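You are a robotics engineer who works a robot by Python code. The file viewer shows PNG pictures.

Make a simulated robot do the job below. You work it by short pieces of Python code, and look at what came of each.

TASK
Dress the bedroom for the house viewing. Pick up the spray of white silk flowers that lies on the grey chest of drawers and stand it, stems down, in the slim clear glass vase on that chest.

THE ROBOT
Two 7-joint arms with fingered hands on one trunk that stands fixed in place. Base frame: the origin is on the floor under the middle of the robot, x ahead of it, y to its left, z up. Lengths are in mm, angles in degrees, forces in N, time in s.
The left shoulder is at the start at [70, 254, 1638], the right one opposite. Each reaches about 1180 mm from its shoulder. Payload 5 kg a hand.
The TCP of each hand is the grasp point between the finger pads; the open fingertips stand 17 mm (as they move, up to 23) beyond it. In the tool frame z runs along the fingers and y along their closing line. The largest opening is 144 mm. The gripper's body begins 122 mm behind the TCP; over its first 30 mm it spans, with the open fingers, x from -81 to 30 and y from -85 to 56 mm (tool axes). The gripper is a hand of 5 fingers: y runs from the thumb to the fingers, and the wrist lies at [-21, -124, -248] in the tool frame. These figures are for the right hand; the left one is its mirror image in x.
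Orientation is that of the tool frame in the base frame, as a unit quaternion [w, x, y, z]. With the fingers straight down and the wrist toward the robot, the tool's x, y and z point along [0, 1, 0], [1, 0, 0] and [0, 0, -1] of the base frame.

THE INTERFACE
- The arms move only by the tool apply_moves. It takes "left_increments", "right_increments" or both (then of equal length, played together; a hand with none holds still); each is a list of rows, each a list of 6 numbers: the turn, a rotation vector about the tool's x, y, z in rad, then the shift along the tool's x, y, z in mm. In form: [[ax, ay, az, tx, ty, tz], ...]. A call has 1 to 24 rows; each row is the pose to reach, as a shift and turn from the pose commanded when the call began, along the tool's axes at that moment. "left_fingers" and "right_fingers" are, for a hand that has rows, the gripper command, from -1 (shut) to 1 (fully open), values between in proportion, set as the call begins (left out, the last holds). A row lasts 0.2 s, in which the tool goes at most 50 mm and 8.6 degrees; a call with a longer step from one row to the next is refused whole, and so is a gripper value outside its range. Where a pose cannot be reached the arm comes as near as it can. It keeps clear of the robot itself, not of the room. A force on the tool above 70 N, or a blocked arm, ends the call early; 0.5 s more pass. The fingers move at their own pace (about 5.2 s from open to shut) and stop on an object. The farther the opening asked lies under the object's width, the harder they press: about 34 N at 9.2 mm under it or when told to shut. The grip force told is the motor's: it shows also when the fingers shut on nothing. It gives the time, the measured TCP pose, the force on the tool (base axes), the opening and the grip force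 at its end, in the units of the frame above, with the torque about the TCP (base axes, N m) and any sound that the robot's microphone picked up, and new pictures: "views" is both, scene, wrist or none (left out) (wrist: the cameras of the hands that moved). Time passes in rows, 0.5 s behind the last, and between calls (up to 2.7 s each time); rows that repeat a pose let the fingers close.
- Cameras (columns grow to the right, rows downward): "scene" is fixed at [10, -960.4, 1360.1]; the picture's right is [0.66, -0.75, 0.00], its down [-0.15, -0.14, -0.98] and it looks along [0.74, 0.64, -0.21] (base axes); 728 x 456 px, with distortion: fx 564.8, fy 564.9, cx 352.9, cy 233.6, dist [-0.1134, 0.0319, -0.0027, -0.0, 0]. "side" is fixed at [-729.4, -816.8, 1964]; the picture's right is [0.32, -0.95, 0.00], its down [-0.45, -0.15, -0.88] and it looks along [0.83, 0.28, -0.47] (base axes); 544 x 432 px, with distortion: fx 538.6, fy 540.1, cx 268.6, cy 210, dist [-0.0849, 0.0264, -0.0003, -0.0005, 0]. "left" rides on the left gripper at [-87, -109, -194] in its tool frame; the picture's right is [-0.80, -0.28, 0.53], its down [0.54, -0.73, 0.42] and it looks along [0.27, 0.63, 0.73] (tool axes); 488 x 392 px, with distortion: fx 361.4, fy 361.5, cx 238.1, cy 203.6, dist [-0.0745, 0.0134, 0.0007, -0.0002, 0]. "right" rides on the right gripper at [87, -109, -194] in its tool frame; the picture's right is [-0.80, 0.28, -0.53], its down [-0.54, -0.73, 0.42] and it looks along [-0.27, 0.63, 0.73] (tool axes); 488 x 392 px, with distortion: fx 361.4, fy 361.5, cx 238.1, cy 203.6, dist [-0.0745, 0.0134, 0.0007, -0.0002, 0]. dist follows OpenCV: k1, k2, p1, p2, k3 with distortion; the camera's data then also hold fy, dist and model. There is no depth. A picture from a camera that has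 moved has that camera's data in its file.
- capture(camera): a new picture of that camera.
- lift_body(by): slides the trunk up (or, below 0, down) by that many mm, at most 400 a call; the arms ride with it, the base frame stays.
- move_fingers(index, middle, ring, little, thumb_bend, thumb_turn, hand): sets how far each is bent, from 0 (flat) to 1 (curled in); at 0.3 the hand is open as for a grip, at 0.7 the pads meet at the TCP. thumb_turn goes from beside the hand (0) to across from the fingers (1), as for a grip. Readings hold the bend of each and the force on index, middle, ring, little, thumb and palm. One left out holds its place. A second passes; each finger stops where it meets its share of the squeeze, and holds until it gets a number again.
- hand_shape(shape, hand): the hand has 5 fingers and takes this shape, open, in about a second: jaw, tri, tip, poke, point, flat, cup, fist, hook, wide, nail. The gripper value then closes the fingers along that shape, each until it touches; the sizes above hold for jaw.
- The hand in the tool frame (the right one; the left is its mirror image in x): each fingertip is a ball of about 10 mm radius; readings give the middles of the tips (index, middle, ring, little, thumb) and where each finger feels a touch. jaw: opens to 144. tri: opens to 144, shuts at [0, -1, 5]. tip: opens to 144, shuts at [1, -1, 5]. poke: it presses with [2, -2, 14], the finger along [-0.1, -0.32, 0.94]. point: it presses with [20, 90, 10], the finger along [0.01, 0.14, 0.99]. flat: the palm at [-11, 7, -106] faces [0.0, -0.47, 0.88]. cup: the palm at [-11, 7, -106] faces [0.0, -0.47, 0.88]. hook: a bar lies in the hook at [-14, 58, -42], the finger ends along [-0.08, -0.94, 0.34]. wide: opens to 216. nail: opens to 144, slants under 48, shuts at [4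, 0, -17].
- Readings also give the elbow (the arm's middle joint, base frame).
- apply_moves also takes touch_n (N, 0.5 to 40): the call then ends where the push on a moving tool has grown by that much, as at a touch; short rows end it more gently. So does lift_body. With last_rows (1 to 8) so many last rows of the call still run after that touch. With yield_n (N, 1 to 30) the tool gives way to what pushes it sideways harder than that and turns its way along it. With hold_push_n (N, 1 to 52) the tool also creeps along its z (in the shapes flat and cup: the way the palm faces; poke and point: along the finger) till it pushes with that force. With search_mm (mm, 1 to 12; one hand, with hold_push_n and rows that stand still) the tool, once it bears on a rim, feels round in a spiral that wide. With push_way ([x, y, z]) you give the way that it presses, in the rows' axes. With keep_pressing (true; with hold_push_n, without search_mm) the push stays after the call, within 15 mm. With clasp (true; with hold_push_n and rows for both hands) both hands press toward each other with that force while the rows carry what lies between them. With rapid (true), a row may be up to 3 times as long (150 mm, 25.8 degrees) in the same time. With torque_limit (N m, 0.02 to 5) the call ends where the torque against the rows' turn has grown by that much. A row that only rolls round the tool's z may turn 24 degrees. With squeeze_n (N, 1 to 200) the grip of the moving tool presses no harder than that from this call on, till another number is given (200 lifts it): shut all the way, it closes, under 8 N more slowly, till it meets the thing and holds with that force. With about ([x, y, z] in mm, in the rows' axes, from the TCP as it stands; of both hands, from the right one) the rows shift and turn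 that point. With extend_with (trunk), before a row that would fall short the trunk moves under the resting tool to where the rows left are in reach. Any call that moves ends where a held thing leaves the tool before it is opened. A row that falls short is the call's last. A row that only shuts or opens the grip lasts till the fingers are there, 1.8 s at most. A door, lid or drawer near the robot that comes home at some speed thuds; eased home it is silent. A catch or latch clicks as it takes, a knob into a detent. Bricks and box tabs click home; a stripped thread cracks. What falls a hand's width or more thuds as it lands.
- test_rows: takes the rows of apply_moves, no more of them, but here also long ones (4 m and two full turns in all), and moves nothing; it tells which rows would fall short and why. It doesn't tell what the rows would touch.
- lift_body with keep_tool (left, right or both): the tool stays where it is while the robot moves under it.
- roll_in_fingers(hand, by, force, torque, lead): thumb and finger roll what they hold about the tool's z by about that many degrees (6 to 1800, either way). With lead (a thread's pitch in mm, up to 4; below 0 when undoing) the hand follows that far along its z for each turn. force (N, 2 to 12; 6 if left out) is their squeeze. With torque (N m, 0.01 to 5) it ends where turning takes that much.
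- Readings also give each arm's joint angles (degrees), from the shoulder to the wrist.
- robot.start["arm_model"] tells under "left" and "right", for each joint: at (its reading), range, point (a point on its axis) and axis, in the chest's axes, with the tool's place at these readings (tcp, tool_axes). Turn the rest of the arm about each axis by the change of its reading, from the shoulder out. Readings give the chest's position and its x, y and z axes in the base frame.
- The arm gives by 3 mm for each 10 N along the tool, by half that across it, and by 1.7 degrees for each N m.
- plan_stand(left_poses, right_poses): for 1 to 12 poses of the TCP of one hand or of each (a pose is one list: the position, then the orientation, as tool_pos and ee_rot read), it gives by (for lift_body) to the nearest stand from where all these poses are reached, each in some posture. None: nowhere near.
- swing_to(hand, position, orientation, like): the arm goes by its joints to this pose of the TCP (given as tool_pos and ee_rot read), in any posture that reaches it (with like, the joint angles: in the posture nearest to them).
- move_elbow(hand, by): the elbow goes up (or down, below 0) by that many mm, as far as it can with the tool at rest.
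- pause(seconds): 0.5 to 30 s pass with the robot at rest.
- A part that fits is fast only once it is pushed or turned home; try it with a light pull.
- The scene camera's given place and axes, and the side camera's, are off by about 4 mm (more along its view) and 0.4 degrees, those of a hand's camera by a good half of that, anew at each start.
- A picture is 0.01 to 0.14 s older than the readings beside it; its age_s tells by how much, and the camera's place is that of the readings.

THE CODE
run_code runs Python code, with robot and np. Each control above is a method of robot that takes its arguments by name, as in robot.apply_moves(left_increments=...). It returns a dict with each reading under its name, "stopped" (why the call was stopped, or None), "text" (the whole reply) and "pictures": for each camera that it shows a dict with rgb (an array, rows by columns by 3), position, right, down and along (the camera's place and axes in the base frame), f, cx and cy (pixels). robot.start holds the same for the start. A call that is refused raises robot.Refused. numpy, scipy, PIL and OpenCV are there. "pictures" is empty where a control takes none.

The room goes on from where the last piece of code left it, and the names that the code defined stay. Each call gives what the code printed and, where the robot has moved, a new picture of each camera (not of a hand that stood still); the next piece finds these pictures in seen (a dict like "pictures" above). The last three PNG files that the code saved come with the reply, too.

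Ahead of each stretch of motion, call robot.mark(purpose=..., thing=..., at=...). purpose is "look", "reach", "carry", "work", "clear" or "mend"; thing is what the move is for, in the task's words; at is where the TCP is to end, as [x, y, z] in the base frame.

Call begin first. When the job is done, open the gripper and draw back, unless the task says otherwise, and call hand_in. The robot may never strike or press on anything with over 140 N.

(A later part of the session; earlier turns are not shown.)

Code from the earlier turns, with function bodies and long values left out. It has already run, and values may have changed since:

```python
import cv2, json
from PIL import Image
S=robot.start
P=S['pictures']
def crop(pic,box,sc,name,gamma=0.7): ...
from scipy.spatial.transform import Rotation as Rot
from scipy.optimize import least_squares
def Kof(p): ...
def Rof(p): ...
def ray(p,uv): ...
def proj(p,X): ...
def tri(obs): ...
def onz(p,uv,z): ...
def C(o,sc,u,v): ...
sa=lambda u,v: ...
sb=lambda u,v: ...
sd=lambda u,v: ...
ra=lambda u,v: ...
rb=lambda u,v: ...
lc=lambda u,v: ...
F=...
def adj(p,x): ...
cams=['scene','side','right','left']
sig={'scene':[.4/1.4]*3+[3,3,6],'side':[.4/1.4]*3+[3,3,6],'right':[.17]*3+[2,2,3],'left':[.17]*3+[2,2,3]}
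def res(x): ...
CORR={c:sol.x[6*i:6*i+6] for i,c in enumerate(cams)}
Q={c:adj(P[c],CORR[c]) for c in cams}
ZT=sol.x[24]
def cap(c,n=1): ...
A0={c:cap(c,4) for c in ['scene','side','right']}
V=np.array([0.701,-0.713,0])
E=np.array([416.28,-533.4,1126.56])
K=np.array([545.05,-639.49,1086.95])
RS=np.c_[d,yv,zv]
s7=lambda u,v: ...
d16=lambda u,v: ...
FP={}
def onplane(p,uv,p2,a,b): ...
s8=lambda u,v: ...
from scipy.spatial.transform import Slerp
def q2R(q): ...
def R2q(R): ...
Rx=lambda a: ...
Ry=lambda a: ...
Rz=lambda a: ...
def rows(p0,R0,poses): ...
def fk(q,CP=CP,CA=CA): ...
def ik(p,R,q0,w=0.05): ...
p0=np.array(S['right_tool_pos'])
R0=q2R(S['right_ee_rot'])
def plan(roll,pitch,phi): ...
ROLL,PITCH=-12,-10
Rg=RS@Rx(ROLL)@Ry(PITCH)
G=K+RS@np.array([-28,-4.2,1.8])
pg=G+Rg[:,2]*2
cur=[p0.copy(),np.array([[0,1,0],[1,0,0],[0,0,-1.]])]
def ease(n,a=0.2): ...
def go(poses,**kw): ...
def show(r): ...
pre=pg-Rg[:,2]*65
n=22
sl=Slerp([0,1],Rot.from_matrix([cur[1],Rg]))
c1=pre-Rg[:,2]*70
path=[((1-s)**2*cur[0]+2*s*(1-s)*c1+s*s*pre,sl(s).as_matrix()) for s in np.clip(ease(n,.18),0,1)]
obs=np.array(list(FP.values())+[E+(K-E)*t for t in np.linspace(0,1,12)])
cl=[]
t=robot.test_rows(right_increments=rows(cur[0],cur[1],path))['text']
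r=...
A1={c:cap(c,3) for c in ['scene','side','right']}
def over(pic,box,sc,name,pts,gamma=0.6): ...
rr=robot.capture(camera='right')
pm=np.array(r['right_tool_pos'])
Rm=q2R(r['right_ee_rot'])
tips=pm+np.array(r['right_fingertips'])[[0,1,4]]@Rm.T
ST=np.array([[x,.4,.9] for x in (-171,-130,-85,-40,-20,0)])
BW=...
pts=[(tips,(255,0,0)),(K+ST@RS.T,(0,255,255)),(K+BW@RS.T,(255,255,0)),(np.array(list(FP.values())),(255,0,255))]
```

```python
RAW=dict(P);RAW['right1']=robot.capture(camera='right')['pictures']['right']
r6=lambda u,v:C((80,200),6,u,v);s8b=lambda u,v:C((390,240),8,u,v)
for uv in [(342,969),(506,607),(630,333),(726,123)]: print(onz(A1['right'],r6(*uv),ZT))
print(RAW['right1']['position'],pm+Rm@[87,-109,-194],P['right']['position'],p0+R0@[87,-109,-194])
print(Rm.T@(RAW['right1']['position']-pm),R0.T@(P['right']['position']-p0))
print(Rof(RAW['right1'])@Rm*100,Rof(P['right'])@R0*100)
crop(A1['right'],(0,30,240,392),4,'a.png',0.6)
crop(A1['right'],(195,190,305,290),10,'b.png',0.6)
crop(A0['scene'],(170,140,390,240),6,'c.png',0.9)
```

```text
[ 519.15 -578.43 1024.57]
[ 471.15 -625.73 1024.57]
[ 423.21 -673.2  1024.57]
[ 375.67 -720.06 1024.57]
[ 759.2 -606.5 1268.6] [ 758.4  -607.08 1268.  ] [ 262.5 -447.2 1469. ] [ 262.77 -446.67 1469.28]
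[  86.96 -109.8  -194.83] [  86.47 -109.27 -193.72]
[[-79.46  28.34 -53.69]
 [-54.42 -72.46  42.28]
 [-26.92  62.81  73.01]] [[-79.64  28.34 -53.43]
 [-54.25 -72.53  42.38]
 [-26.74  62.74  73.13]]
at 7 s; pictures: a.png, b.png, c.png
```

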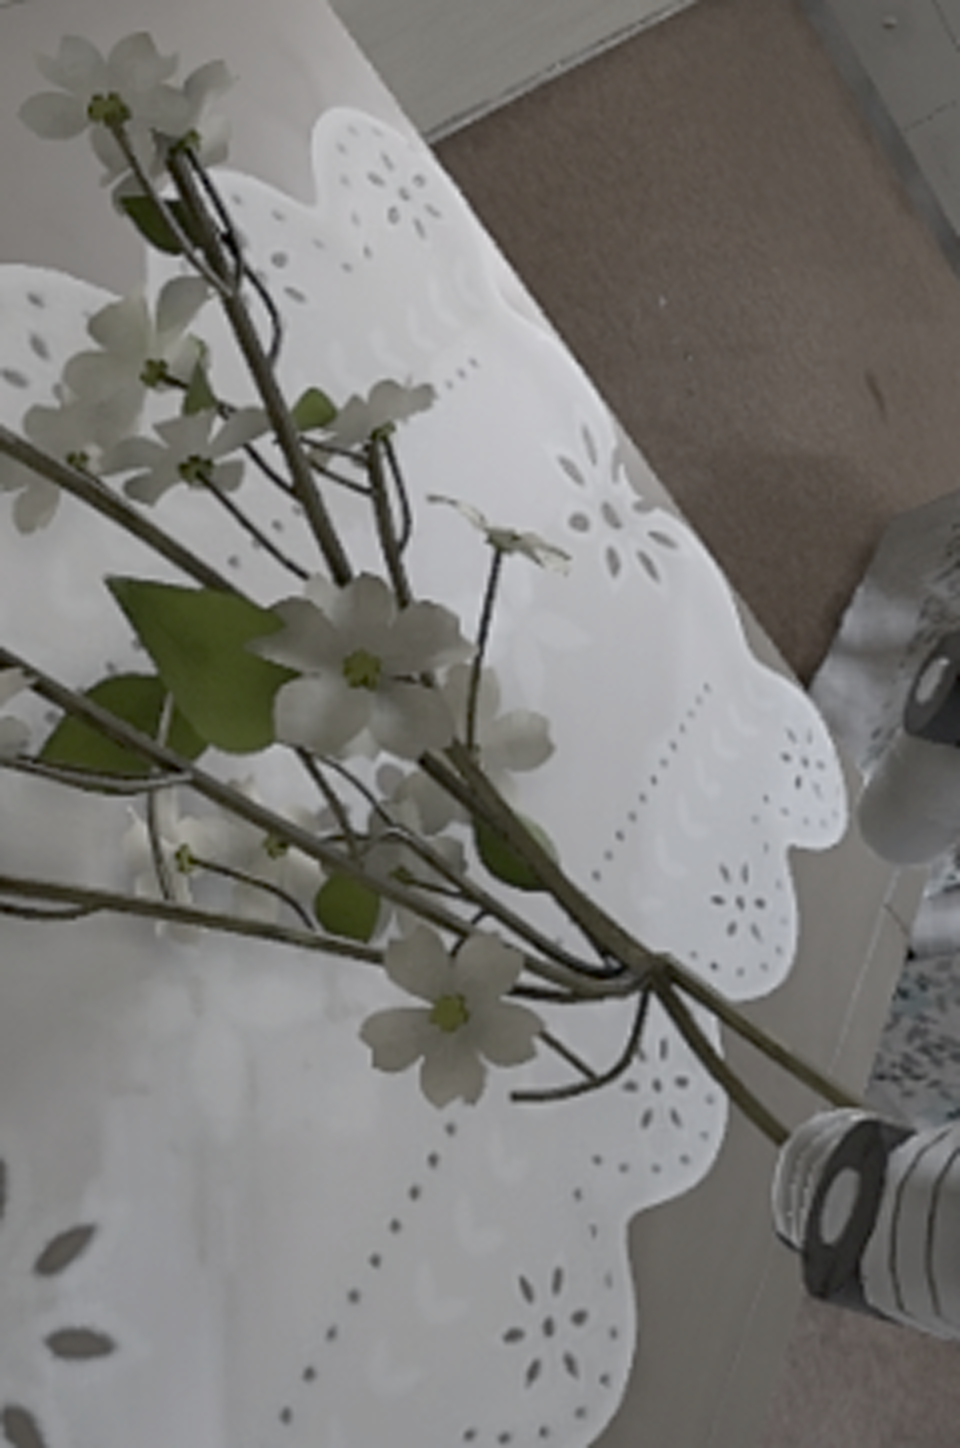

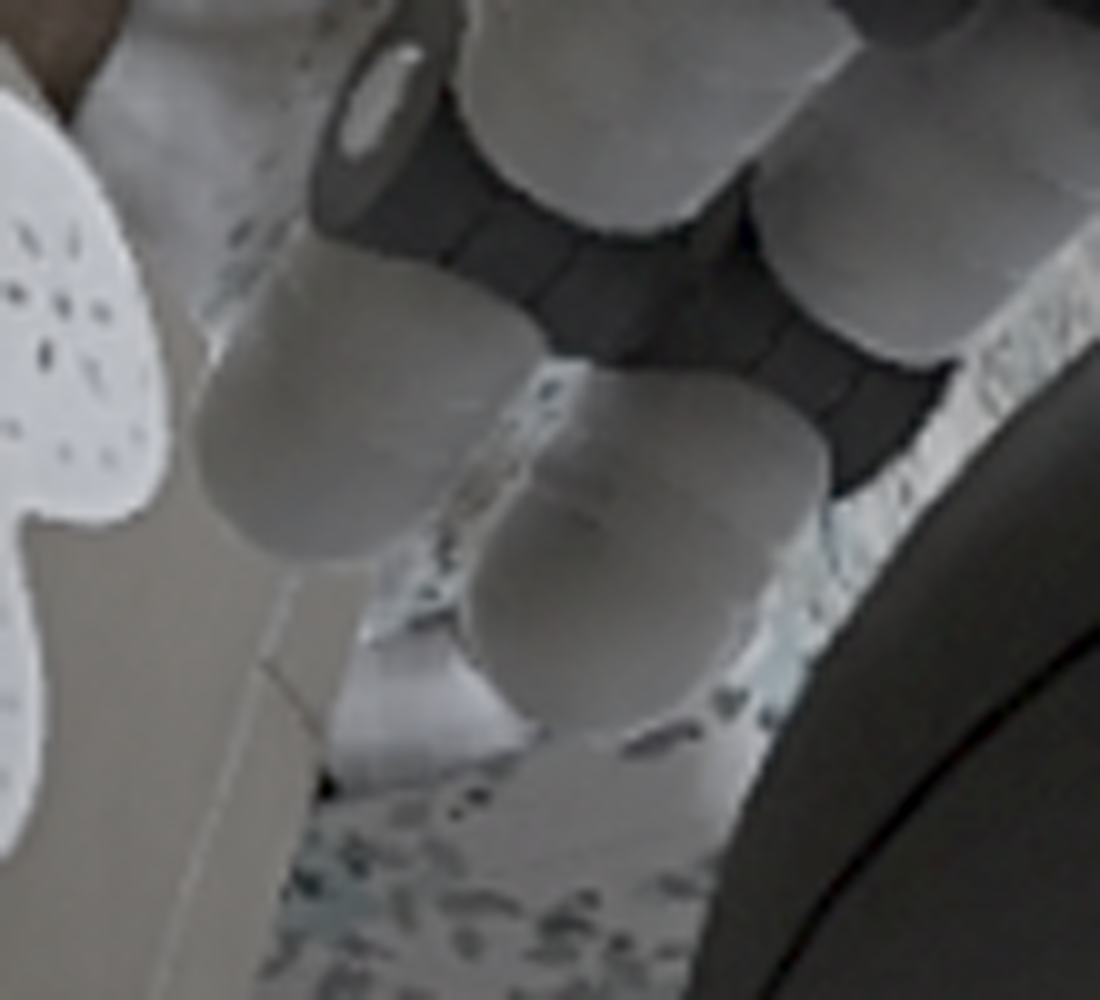

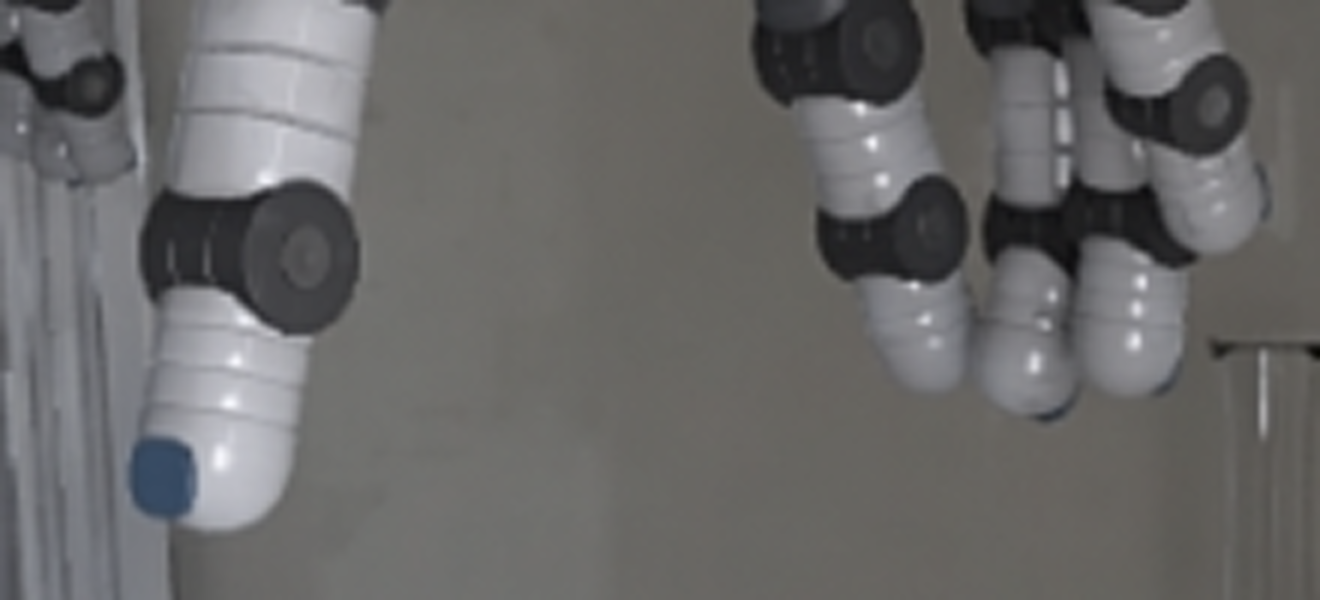

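```python
r4=lambda u,v:C((0,30),4,u,v)
F['s7']['right1']=r6(342,969);F['s8']['right1']=r6(506,607);F['s9']['right1']=r6(630,333)
F['s10']=dict(side=sd(693,1111),right1=r6(726,123))
F['M5']=dict(side=sd(842,1048),right1=r4(612,515))
F['b10']=dict(side=sd(999,1002),right1=r4(405,194))
F['_fork']=dict(scene=s8b(487,893),right=ra(765,542),side=d16(305,603),right1=r6(503,436))
F['_up1']=dict(scene=s7(511,168),side=d16(342,292),right1=r6(192,500))
F['_up2']=dict(scene=s7(793,118),side=d16(618,215),right1=r4(362,667))
F['_mid']=dict(scene=s7(866,328),side=d16(768,468),right1=r4(505,540))
F['_near']=dict(scene=s7(1020,520),right1=r4(183,142))
tips0=p0+np.array(S['right_fingertips'])@R0.T
KN=[('scene',C((170,140),6,217,455),tips0[4],1.0),('scene',C((170,140),6,1030,362),tips0[1],1.),('scene',C((170,140),6,1130,343),tips0[2],1.),
    ('right1',C((195,190),10,330,430),tips[0],1.5),('right1',C((195,190),10,600,600),tips[1],1.5),('scene',s8b(572,548),tips[0],1.),('scene',s8b(422,492),tips[1],1.)]
def bundle():
    global CORR,ZT,Q,XF
    views=list(RAW);hv=[v for v in views if v.startswith('right')]
    keys=list(F);X0=np.array([tri([(RAW[c],uv) for c,uv in F[k].items()])[0] for k in keys])
    nb=25+6*len(hv)
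    def mk(x):
        cs={}
        for v in views:
            i=cams.index(v.rstrip('0123456789'));c=x[6*i:6*i+6]
            if v in hv: j=hv.index(v);c=c+x[25+6*j:31+6*j]
            cs[v]=adj(RAW[v],c)
        return cs
    def res(x):
        cs=mk(x);r=[x[6*i:6*i+6]/sig[c] for i,c in enumerate(cams)]
        r.append(x[25:nb]/np.tile([.07]*3+[.4]*3,len(hv)))
        z=x[24];X=x[nb:].reshape(-1,3)
        for v in views:
            ks=[i for i,k in enumerate(keys) if v in F[k]]
            if ks:
                e=np.atleast_2d(proj(cs[v],X[ks]))-np.array([F[keys[i]][v] for i in ks])
                r.append((e/np.array([.8 if keys[i][0]=='_' else .3 for i in ks])[:,None]).ravel())
        r.append([(X[i,2]-z)/.3 for i,k in enumerate(keys) if k[0]!='_'])
        for v,uv,Xk,s in KN: r.append((proj(cs[v],Xk)-uv)/s)
        return np.concatenate(r)
    sol=least_squares(res,np.r_[np.zeros(24),1025,np.zeros(nb-25),X0.ravel()],loss='soft_l1',f_scale=2)
    print(sol.cost,len(sol.fun)-len(sol.x));print(sol.x[:24].reshape(4,6),sol.x[24]);print(sol.x[25:nb].reshape(-1,6));print('known',sol.fun[-2*len(KN):])
    CORR={c:sol.x[6*i:6*i+6] for i,c in enumerate(cams)};ZT=sol.x[24];Q=mk(sol.x);XF=dict(zip(keys,sol.x[nb:].reshape(-1,3)))
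bundle()
print(XF['_fork'],K,XF['_stemend'],E)
K=XF['_fork'];E=XF['_stemend']
d=(K-E)/np.linalg.norm(K-E);yv=np.cross([0,0,-1],d);yv/=np.linalg.norm(yv);zv=np.cross(d,yv);RS=np.c_[d,yv,zv]
def curve(p,uv,others):
    o,dd=ray(p,uv)
    def dist(q,poly,X):
        u=proj(q,X);poly=np.array(poly);best=1e9
        for a,b in zip(poly[:-1],poly[1:]):
            t=np.clip((u-a)@(b-a)/((b-a)@(b-a)),0,1);best=min(best,np.linalg.norm(a+t*(b-a)-u))
        return best
    t0=(K-o)@dd;ts=np.arange(t0-120,t0+120,.25);c=[sum(dist(q,poly,o+t*dd)**2 for q,poly in others) for t in ts]
    i=int(np.argmin(c));return o+ts[i]*dd,c[i]**.5
st0=[ra(*u) for u in [(148,790),(320,715),(500,645),(650,590),(750,552)]];bw0=[ra(*u) for u in [(133,775),(170,735),(270,682),(400,617),(500,570),(600,540),(680,535),(750,540)]]
for uv in [(560,460),(640,522),(720,580),(790,630)]:
    X,e=curve(Q['right1'],r6(*uv),[(Q['right'],st0),(Q['scene'],[s8(75,118),s8(1200,297)])]);print('st',(X-K)@RS,e)
for uv in [(545,510),(598,588),(650,650),(695,692)]:
    X,e=curve(Q['right1'],r6(*uv),[(Q['right'],bw0),(Q['scene'],[s8(75,106),s8(700,212),s8(950,256),s8(1200,290)])]);print('bw',(X-K)@RS,e)
print('twig',(tri([(Q['right1'],r6(415,603)),(Q['right'],ra(688,460)),(Q['scene'],s7(310,378))])[0]-K)@RS,(tri([(Q['right1'],r6(288,625)),(Q['right'],ra(681,420))])[0]-K)@RS)
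print('base',tri([(Q['scene'],sb(357,712)),(Q['right'],rb(494,122)),(Q['left'],lc(402,405)),(Q['side'],C((250,160),16,335,905))]))
```

```text
146.75146635921996 85
[[ 0.13  0.13  0.05 -3.75  0.19 -8.1 ]
 [ 0.16  0.    0.27  1.52  0.46  5.14]
 [ 0.03 -0.15  0.03 -0.4   1.76 -1.01]
 [ 0.   -0.07  0.07  0.78 -0.76 -0.13]] 1025.3294527944524
[[-0.03 -0.04 -0.01  0.16 -0.07 -0.03]
 [ 0.04  0.02  0.02 -0.18  0.13  0.01]]
known [ 0.24  0.39  0.28  0.87  0.26 -0.15 -0.18 -0.33 -0.53  0.08 -0.31 -0.82 -0.43 -0.52]
[ 542.66 -640.   1087.93] [ 545.05 -639.49 1086.95] [ 414.61 -534.63 1127.  ] [ 416.28 -533.4  1126.56]
st [-9.14  1.65 -0.23] 0.6425577435723417
st [-23.56   1.25   0.19] 0.33849619009121196
st [-38.13   1.02   0.21] 0.258003485635594
st [-51.33   0.9    0.25] 0.29004868316596993
bw [-10.6   -4.51   1.96] 0.28187354942787957
bw [-22.45  -8.58   3.65] 0.3650813529925617
bw [-33.49 -11.05   5.01] 0.43186112699355095
bw [-42.16 -12.4    5.28] 0.3203370031279663
twig [  0.08 -22.66   6.84] [ 11.06 -31.12  12.75]
base (array([ 864.34, -281.  , 1030.32]), array([ 0.39, -0.3 ,  0.21, -0.68,  0.25,  0.29, -0.25,  1.22]))
at 7 s; pictures: none, as the robot has not moved
```

```python
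bad=[]
for k in F:
    e={c:np.round(proj(Q[c],XF[k])-uv,1) for c,uv in F[k].items()}
    m=max(np.abs(v).max() for v in e.values())
    if m>1: print(k,e)
    if m>3: bad.append(k)
for k in bad: del F[k]
bundle()
K=XF['_fork'];E=XF['_stemend'];print(K,E)
d=(K-E)/np.linalg.norm(K-E);yv=np.cross([0,0,-1],d);yv/=np.linalg.norm(yv);zv=np.cross(d,yv);RS=np.c_[d,yv,zv]
for uv in [(560,460),(640,522),(720,580),(790,630)]:
    X,e=curve(Q['right1'],r6(*uv),[(Q['right'],st0),(Q['scene'],[s8(75,118),s8(1200,297)])]);print('st',(X-K)@RS,e)
for uv in [(545,510),(598,588),(650,650),(695,692)]:
    X,e=curve(Q['right1'],r6(*uv),[(Q['right'],bw0),(Q['scene'],[s8(75,106),s8(700,212),s8(950,256),s8(1200,290)])]);print('bw',(X-K)@RS,e)
print('base',tri([(Q['scene'],sb(357,712)),(Q['right'],rb(494,122)),(Q['left'],lc(402,405)),(Q['side'],C((250,160),16,335,905))]))
```

```text
_stemend {'scene': array([-0.3,  0. ]), 'right': array([ 0.7, -0.2]), 'side': array([-0.9,  1.1])}
_near {'scene': array([51.5, -0.8]), 'right1': array([0. , 1.4])}
19.07460589948889 84
[[ 0.09  0.15 -0.02 -3.45  0.81 -7.98]
 [ 0.16  0.02  0.25  1.8   0.27  3.33]
 [ 0.07 -0.11  0.02 -0.    1.31 -1.93]
 [ 0.   -0.05  0.06  0.48 -0.63  0.04]] 1025.2328892387097
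[[-0.03 -0.03 -0.01  0.11 -0.08 -0.  ]
 [ 0.04  0.01  0.02 -0.11  0.13 -0.03]]
known [ 0.09  0.29  0.18  0.74  0.15 -0.31 -0.45 -0.17 -0.85  0.18 -0.24 -1.04 -0.37 -0.73]
[ 542.5  -640.02 1087.88] [ 414.59 -534.52 1126.89]
st [-9.26  1.83 -0.09] 0.7852794369687539
st [-23.64   1.28   0.14] 0.47320463079431446
st [-38.25   1.04   0.14] 0.3924176127834374
st [-51.5    0.91   0.16] 0.4078702851306941
bw [-10.64  -4.49   1.94] 0.14007294634176493
bw [-22.54  -8.59   3.62] 0.24612446820932768
bw [-33.61 -11.07   4.97] 0.3013468620183649
bw [-42.31 -12.43   5.23] 0.20266091827139376
base (array([ 864.54, -280.47, 1030.32]), array([ 0.37, -0.28,  0.21, -0.67,  0.25,  0.27, -0.26,  1.19]))
at 7 s; pictures: none, as the robot has not moved
```

```python
ROLL,PITCH=-18,-8
Rg=RS@Rx(ROLL)@Ry(PITCH)
G=K+RS@np.array([-28,-4.3,2.2]);pg=G-Rg@np.array([0,-.3,3])
robot.mark(purpose='reach',thing='spray of white silk flowers',at=[float(v) for v in pg])
def line(p,R,n,a=.3):
    sl=Slerp([0,1],Rot.from_matrix([cur[1],R]));return [(cur[0]+(p-cur[0])*s,sl(s).as_matrix()) for s in np.clip(ease(n,a),0,1)]
path=line(pg,Rg,7)
t=robot.test_rows(right_increments=rows(cur[0],cur[1],path))['text'];print(t)
if t.startswith('every row'):
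    r=go(path)
    def state(r):
        global pm,Rm,tips
        pm=np.array(r['right_tool_pos']);Rm=q2R(r['right_ee_rot']);tips=pm+np.array(r['right_fingertips'])[[0,1,4]]@Rm.T
    state(r);print('G in tool',Rm.T@(G-pm))
    A2={c:cap(c,2) for c in ['scene','right']}
    pts=[(tips,(255,0,0)),(np.array([G,K]),(0,255,255))]
    over(A2['right'],(120,180,340,350),6,'a.png',pts,0.5)
    over(A2['scene'],(370,270,510,400),8,'b.png',pts)
```

```text
every row is in reach
right fingertips at the last pose, as now bent (base frame): [[512.0, -651.0, 1098.0], [495.0, -636.0, 1105.0], [541.0, -587.0, 1176.0], [535.0, -576.0, 1190.0], [540.0, -592.0, 1083.0]]
stopped None
time_s: 8.8
right_tool_pos: [522.7, -618.9, 1096.8]
right_ee_rot: [0.083, 0.915, -0.323, -0.226]
right_force: [-1.3, 0.7, 0.1]
right_torque: [0.0, -0.01, -0.01]
right_opening: 43.7
right_finger_force: 0.0
right_shape: tri
right_bend: [0.58, 0.58, 0.95, 0.96, 0.58, 1.0]
right_finger forces: [0.0, 0.0, 0.0, 0.0, 0.0, 0.1]
right_fingertips: [[12.1, 32.3, 5.3], [-12.3, 32.4, 5.8], [-35.8, -10.4, -79.3], [-52.2, -11.4, -87.8], [-0.1, -32.5, 3.9]]
right_joint angles: [76.3, 53.9, -115.1, 76.3, 81.3, -110.4, 147.0]
right_elbow: [360.1, -610.5, 1551.4]
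right joints allow a turn about the tool's z of: [40.0, -290.0]
trunk travel left (down, up): [-736.0, 204.0]
chest position: [7.9, -4.5, 1636.3]
err [-2.35  0.34  1.9 ] [ 0.28  0.11 -0.29]
G in tool [ 2.53 -1.89  3.58]
at 9 s; pictures: scene, right, side, a.png, b.png
```

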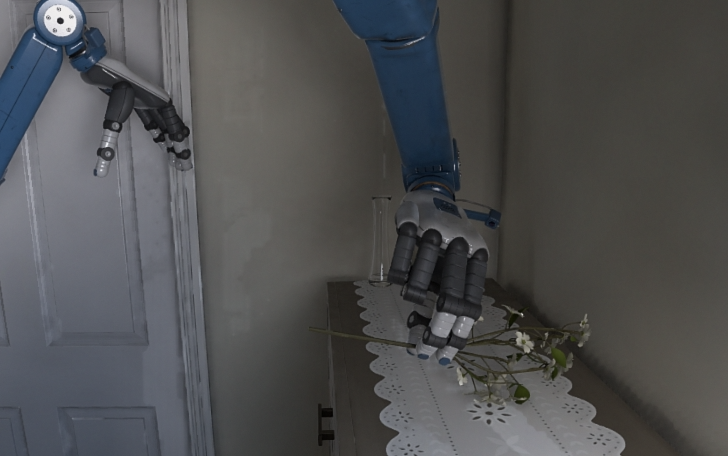

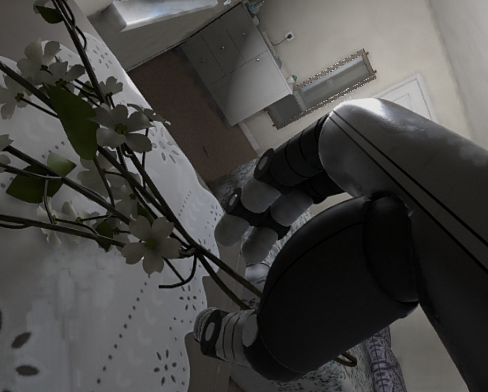

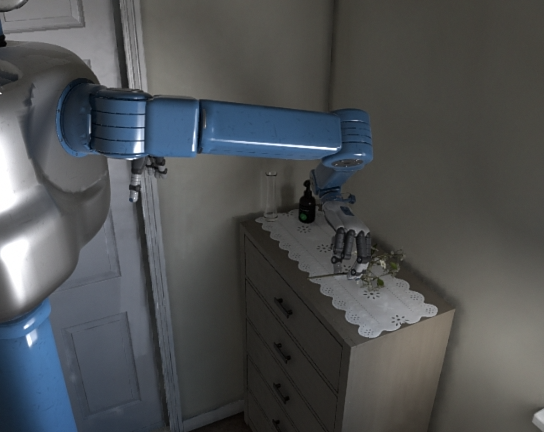

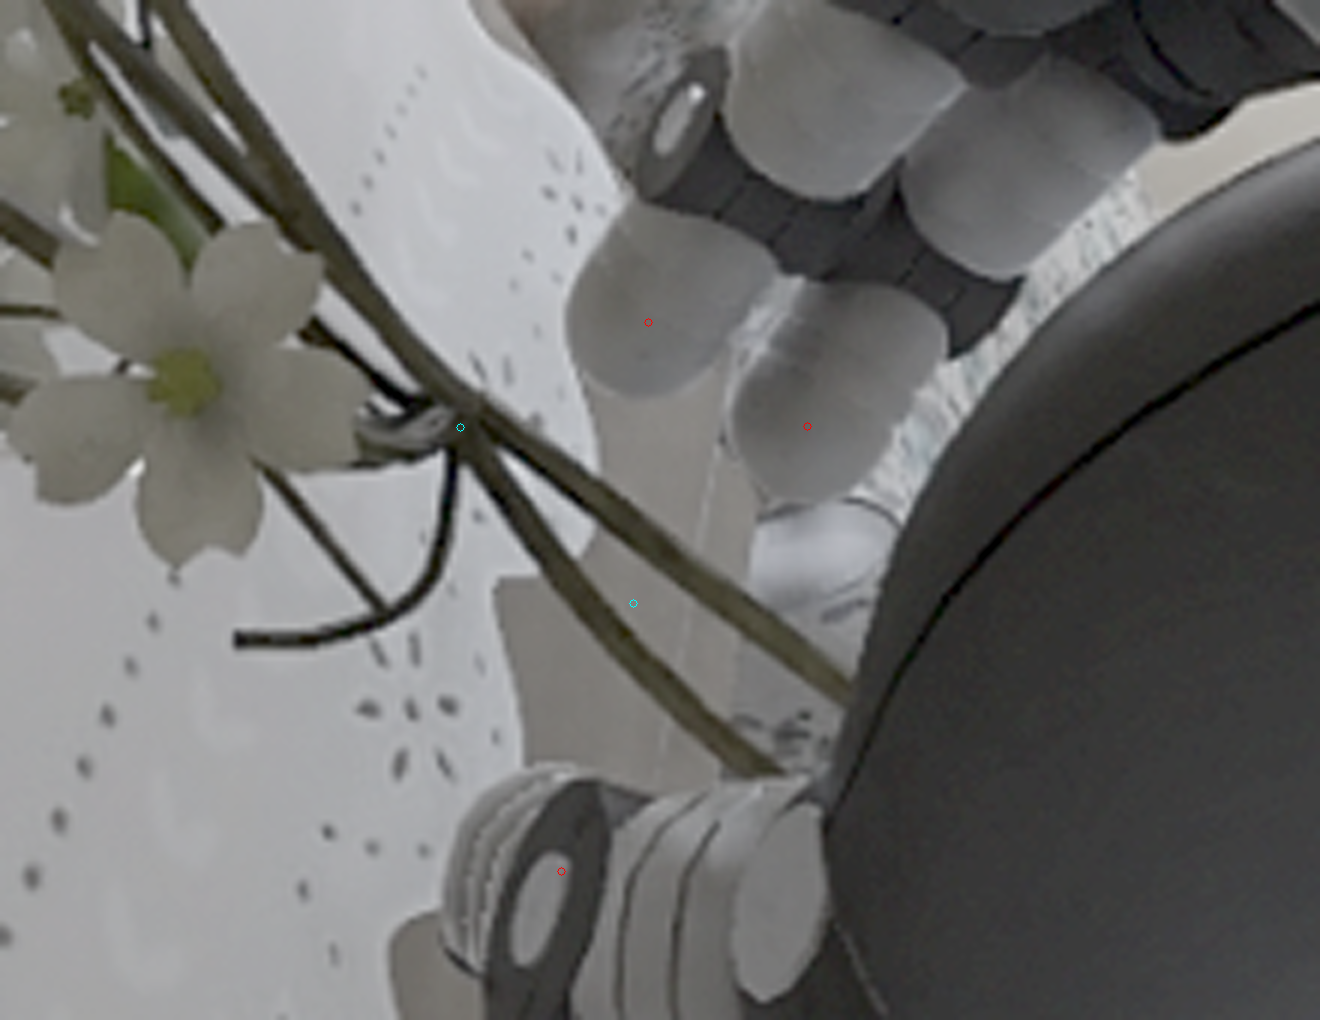

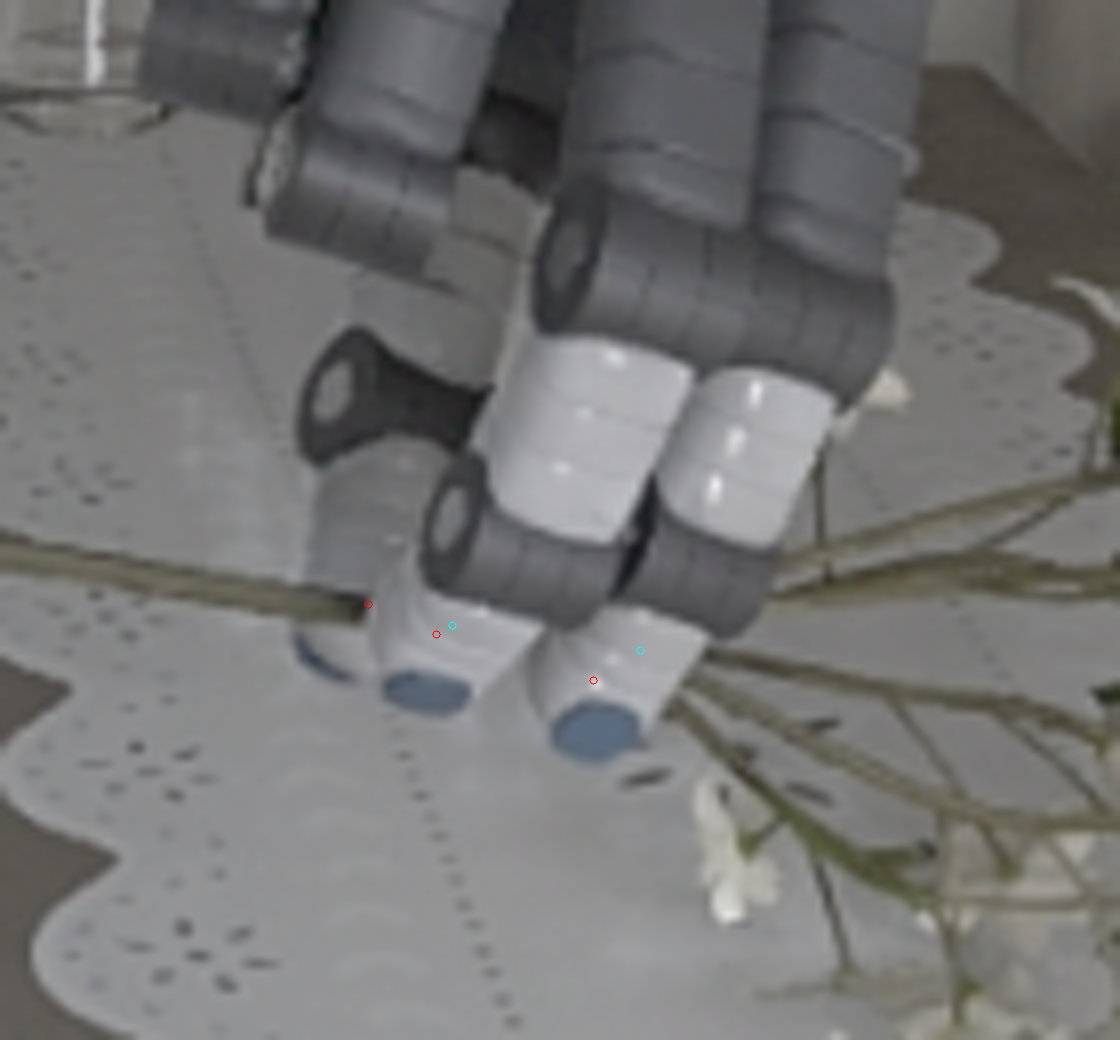

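```python
RAW['right2']=robot.capture(camera='right')['pictures']['right']
RCT=Rof(P['right'])@R0
def tool_from_cam(p):
    R=Rof(p).T@RCT;return np.array(p['position'])-R@np.array([86.7,-109.3,-194]),R
pc,Rc=tool_from_cam(RAW['right2']);g=Rc.T@(G-pc);print(g)
dl=0.5*(g+Rm.T@(G-pm))-np.array([0,-.3,3.3])
tgt=cur[0]+Rg@dl
r=go([(tgt,Rg)]*6,right_fingers=-1,squeeze_n=12)
state(r);print('G in tool',Rm.T@(G-pm))
A3={c:cap(c,2) for c in ['scene','right']}
pts=[(tips,(255,0,0)),(np.array([G,K,E]),(0,255,255))]
over(A3['right'],(120,180,380,392),5,'a.png',pts,0.5)
over(A3['scene'],(290,270,610,420),4,'b.png',pts)
```

```text
[ 1.8  -1.27  5.08]
stopped None
time_s: 10.4
right_tool_pos: [525.3, -619.5, 1094.4]
right_ee_rot: [0.083, 0.915, -0.323, -0.226]
right_force: [0.9, -0.6, -0.2]
right_mean force: [-0.13, 0.24, 0.11]
right_torque: [-0.01, 0.02, -0.01]
right_opening: 12.5
right_finger_force: 2.6
right_shape: tri
right_bend: [0.67, 0.67, 0.95, 0.96, 0.66, 1.0]
right_finger forces: [0.7, 0.0, 0.0, 0.0, 0.7, 0.0]
right_fingertips: [[11.5, 15.3, 5.5], [-11.4, 16.3, 5.5], [-35.8, -10.4, -79.3], [-52.2, -11.4, -87.8], [-0.2, -21.1, 4.8]]
right_touch: [[11.8, 6.1, 2.4], -, -, -, [-1.9, -10.1, 5.2]]
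right_joint angles: [76.1, 53.7, -115.0, 75.9, 81.3, -110.3, 146.8]
right_elbow: [358.7, -610.3, 1550.2]
right joints allow a turn about the tool's z of: [40.0, -290.0]
trunk travel left (down, up): [-736.0, 204.0]
chest position: [7.9, -4.4, 1636.3]
err [-1.48  0.11  1.57] [ 0.28  0.11 -0.29]
G in tool [-0.5  -0.2   2.67]
at 10 s; pictures: scene, right, side, a.png, b.png
```

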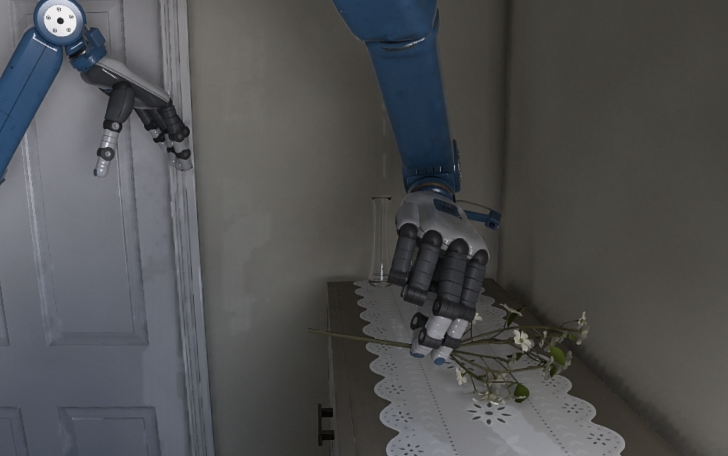

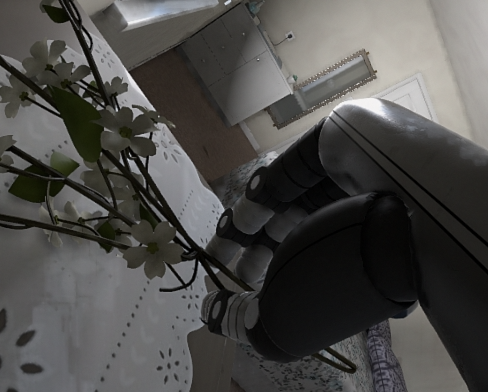

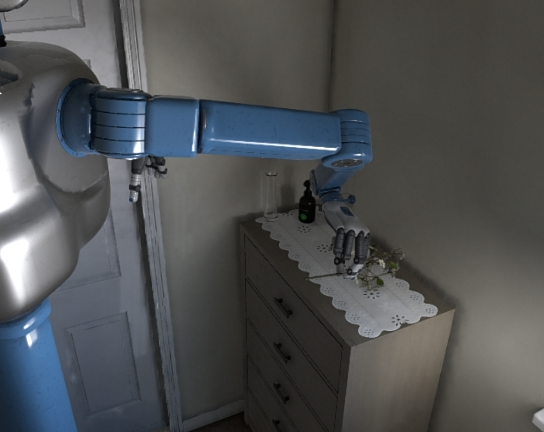

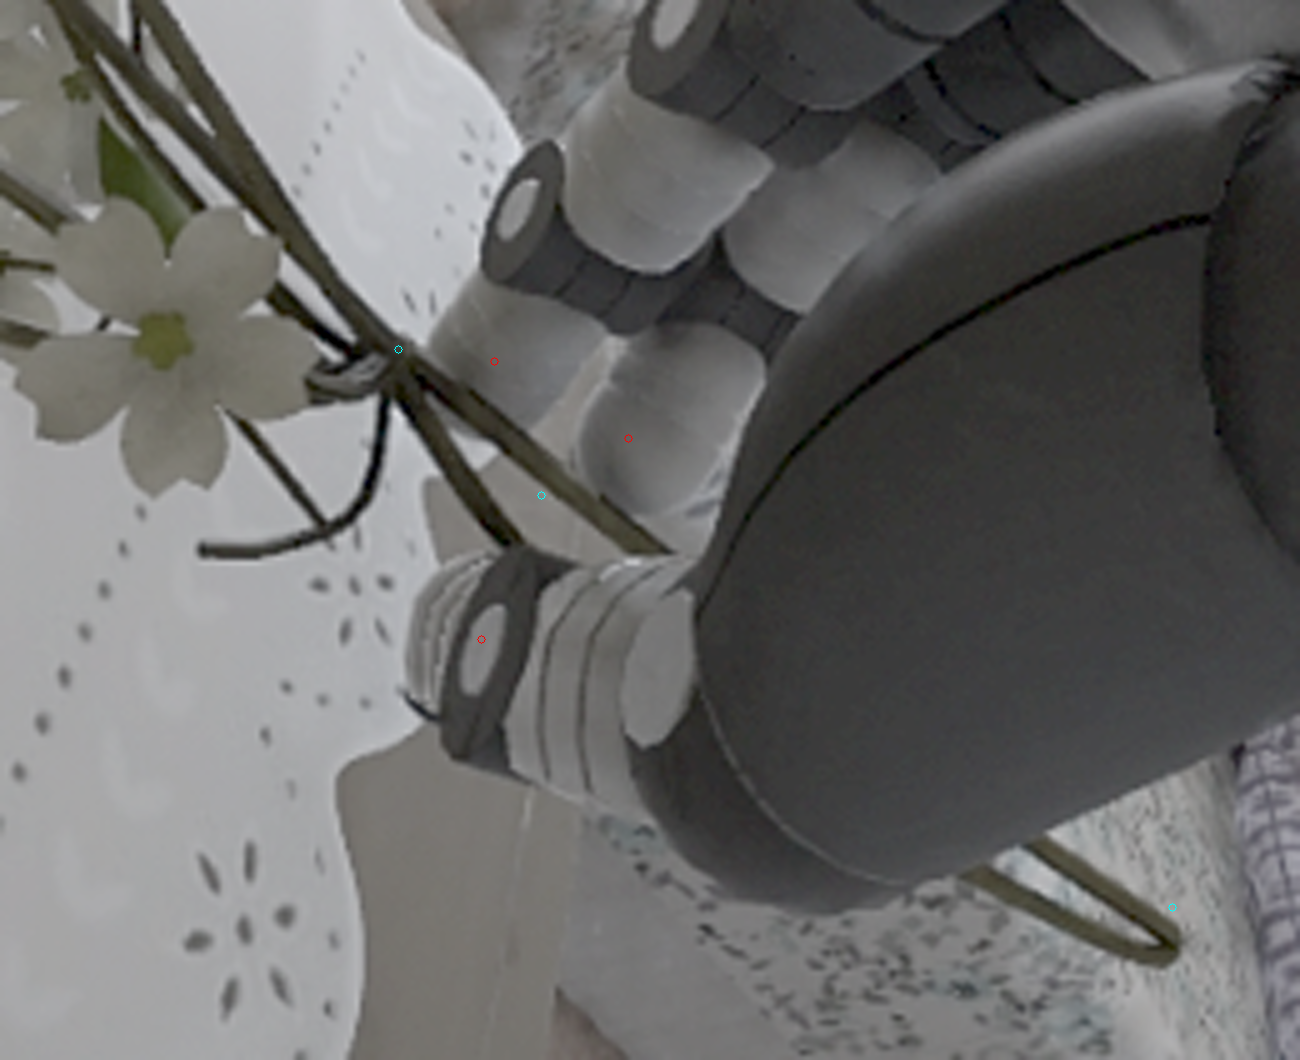

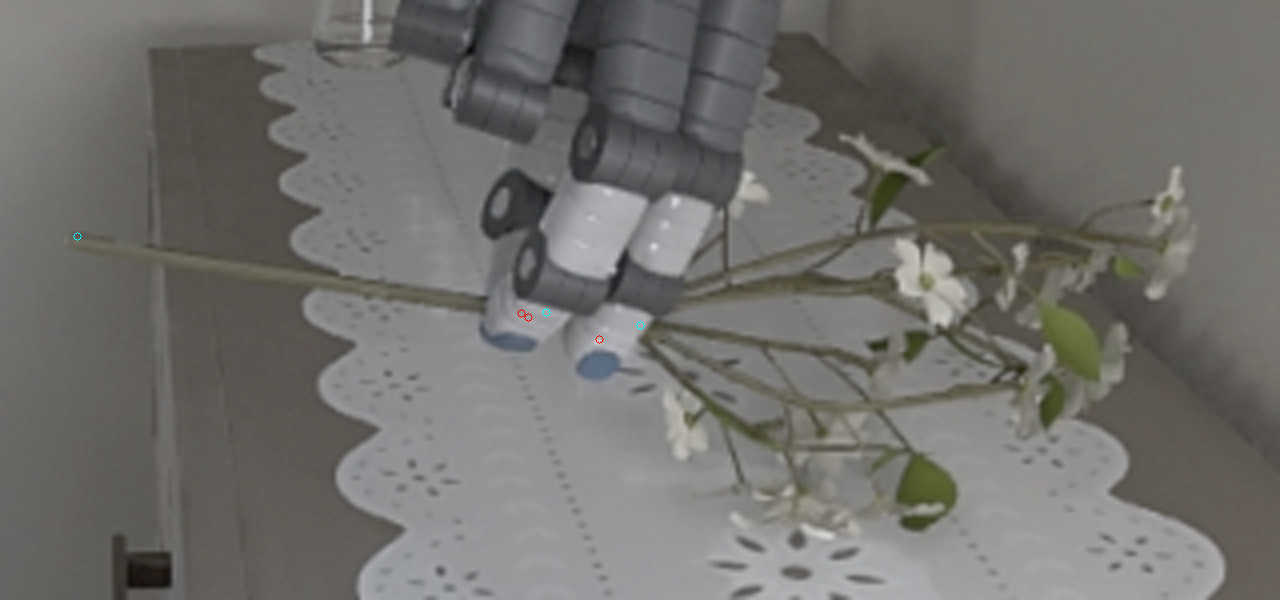

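```python
r=robot.pause(seconds=0.5);show(r)
```

```text
stopped None
time_s: 11.0
right_tool_pos: [525.2, -618.8, 1094.0]
right_ee_rot: [0.083, 0.915, -0.323, -0.226]
right_force: [-0.4, 0.8, -0.4]
right_mean force: [0.05, -0.27, 0.26]
right_torque: [-0.03, 0.0, -0.03]
right_opening: 12.2
right_finger_force: 12.5
right_shape: tri
right_bend: [0.69, 0.68, 0.97, 0.99, 0.66, 1.0]
right_finger forces: [4.9, 5.6, 0.0, 0.0, 10.9, 0.0]
right_fingertips: [[11.9, 13.2, 5.0], [-11.8, 14.2, 5.0], [-34.8, -9.9, -84.0], [-51.3, -10.2, -93.8], [-0.8, -16.9, 4.6]]
right_touch: [[10.5, 8.0, 0.4], [-11.8, 6.3, 3.6], -, -, [-0.8, -9.1, 3.7]]
right_joint angles: [76.0, 53.6, -115.0, 75.8, 81.4, -110.3, 146.8]
right_elbow: [359.6, -609.2, 1549.9]
trunk travel left (down, up): [-736.0, 204.0]
chest position: [8.0, -4.5, 1636.3]
at 11 s; pictures: scene, side
```

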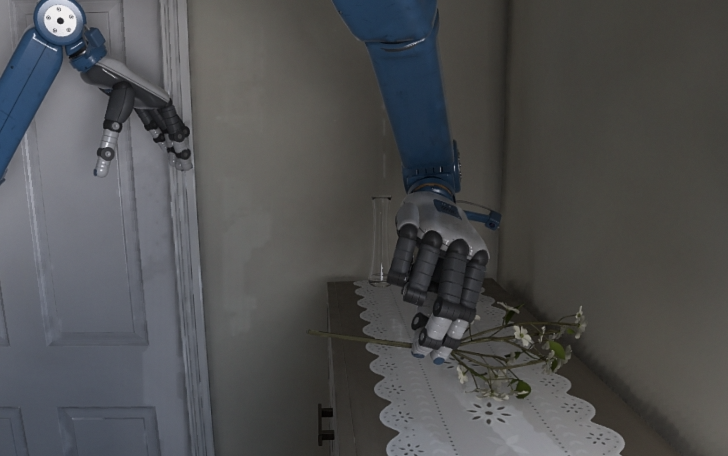

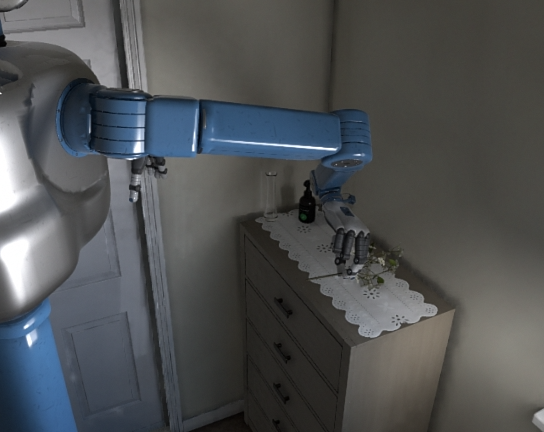

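```python
state(r);pm3,Rm3=pm,Rm
A3={c:cap(c,3) for c in ['scene','right','side']}
crop(A3['right'],(160,220,400,392),6,'a.png',0.5)
crop(A3['scene'],(295,310,465,375),8,'b.png',0.6)
crop(A3['side'],(295,245,375,295),16,'c.png',0.7)
```

```text
at 11 s; pictures: a.png, b.png, c.png
```

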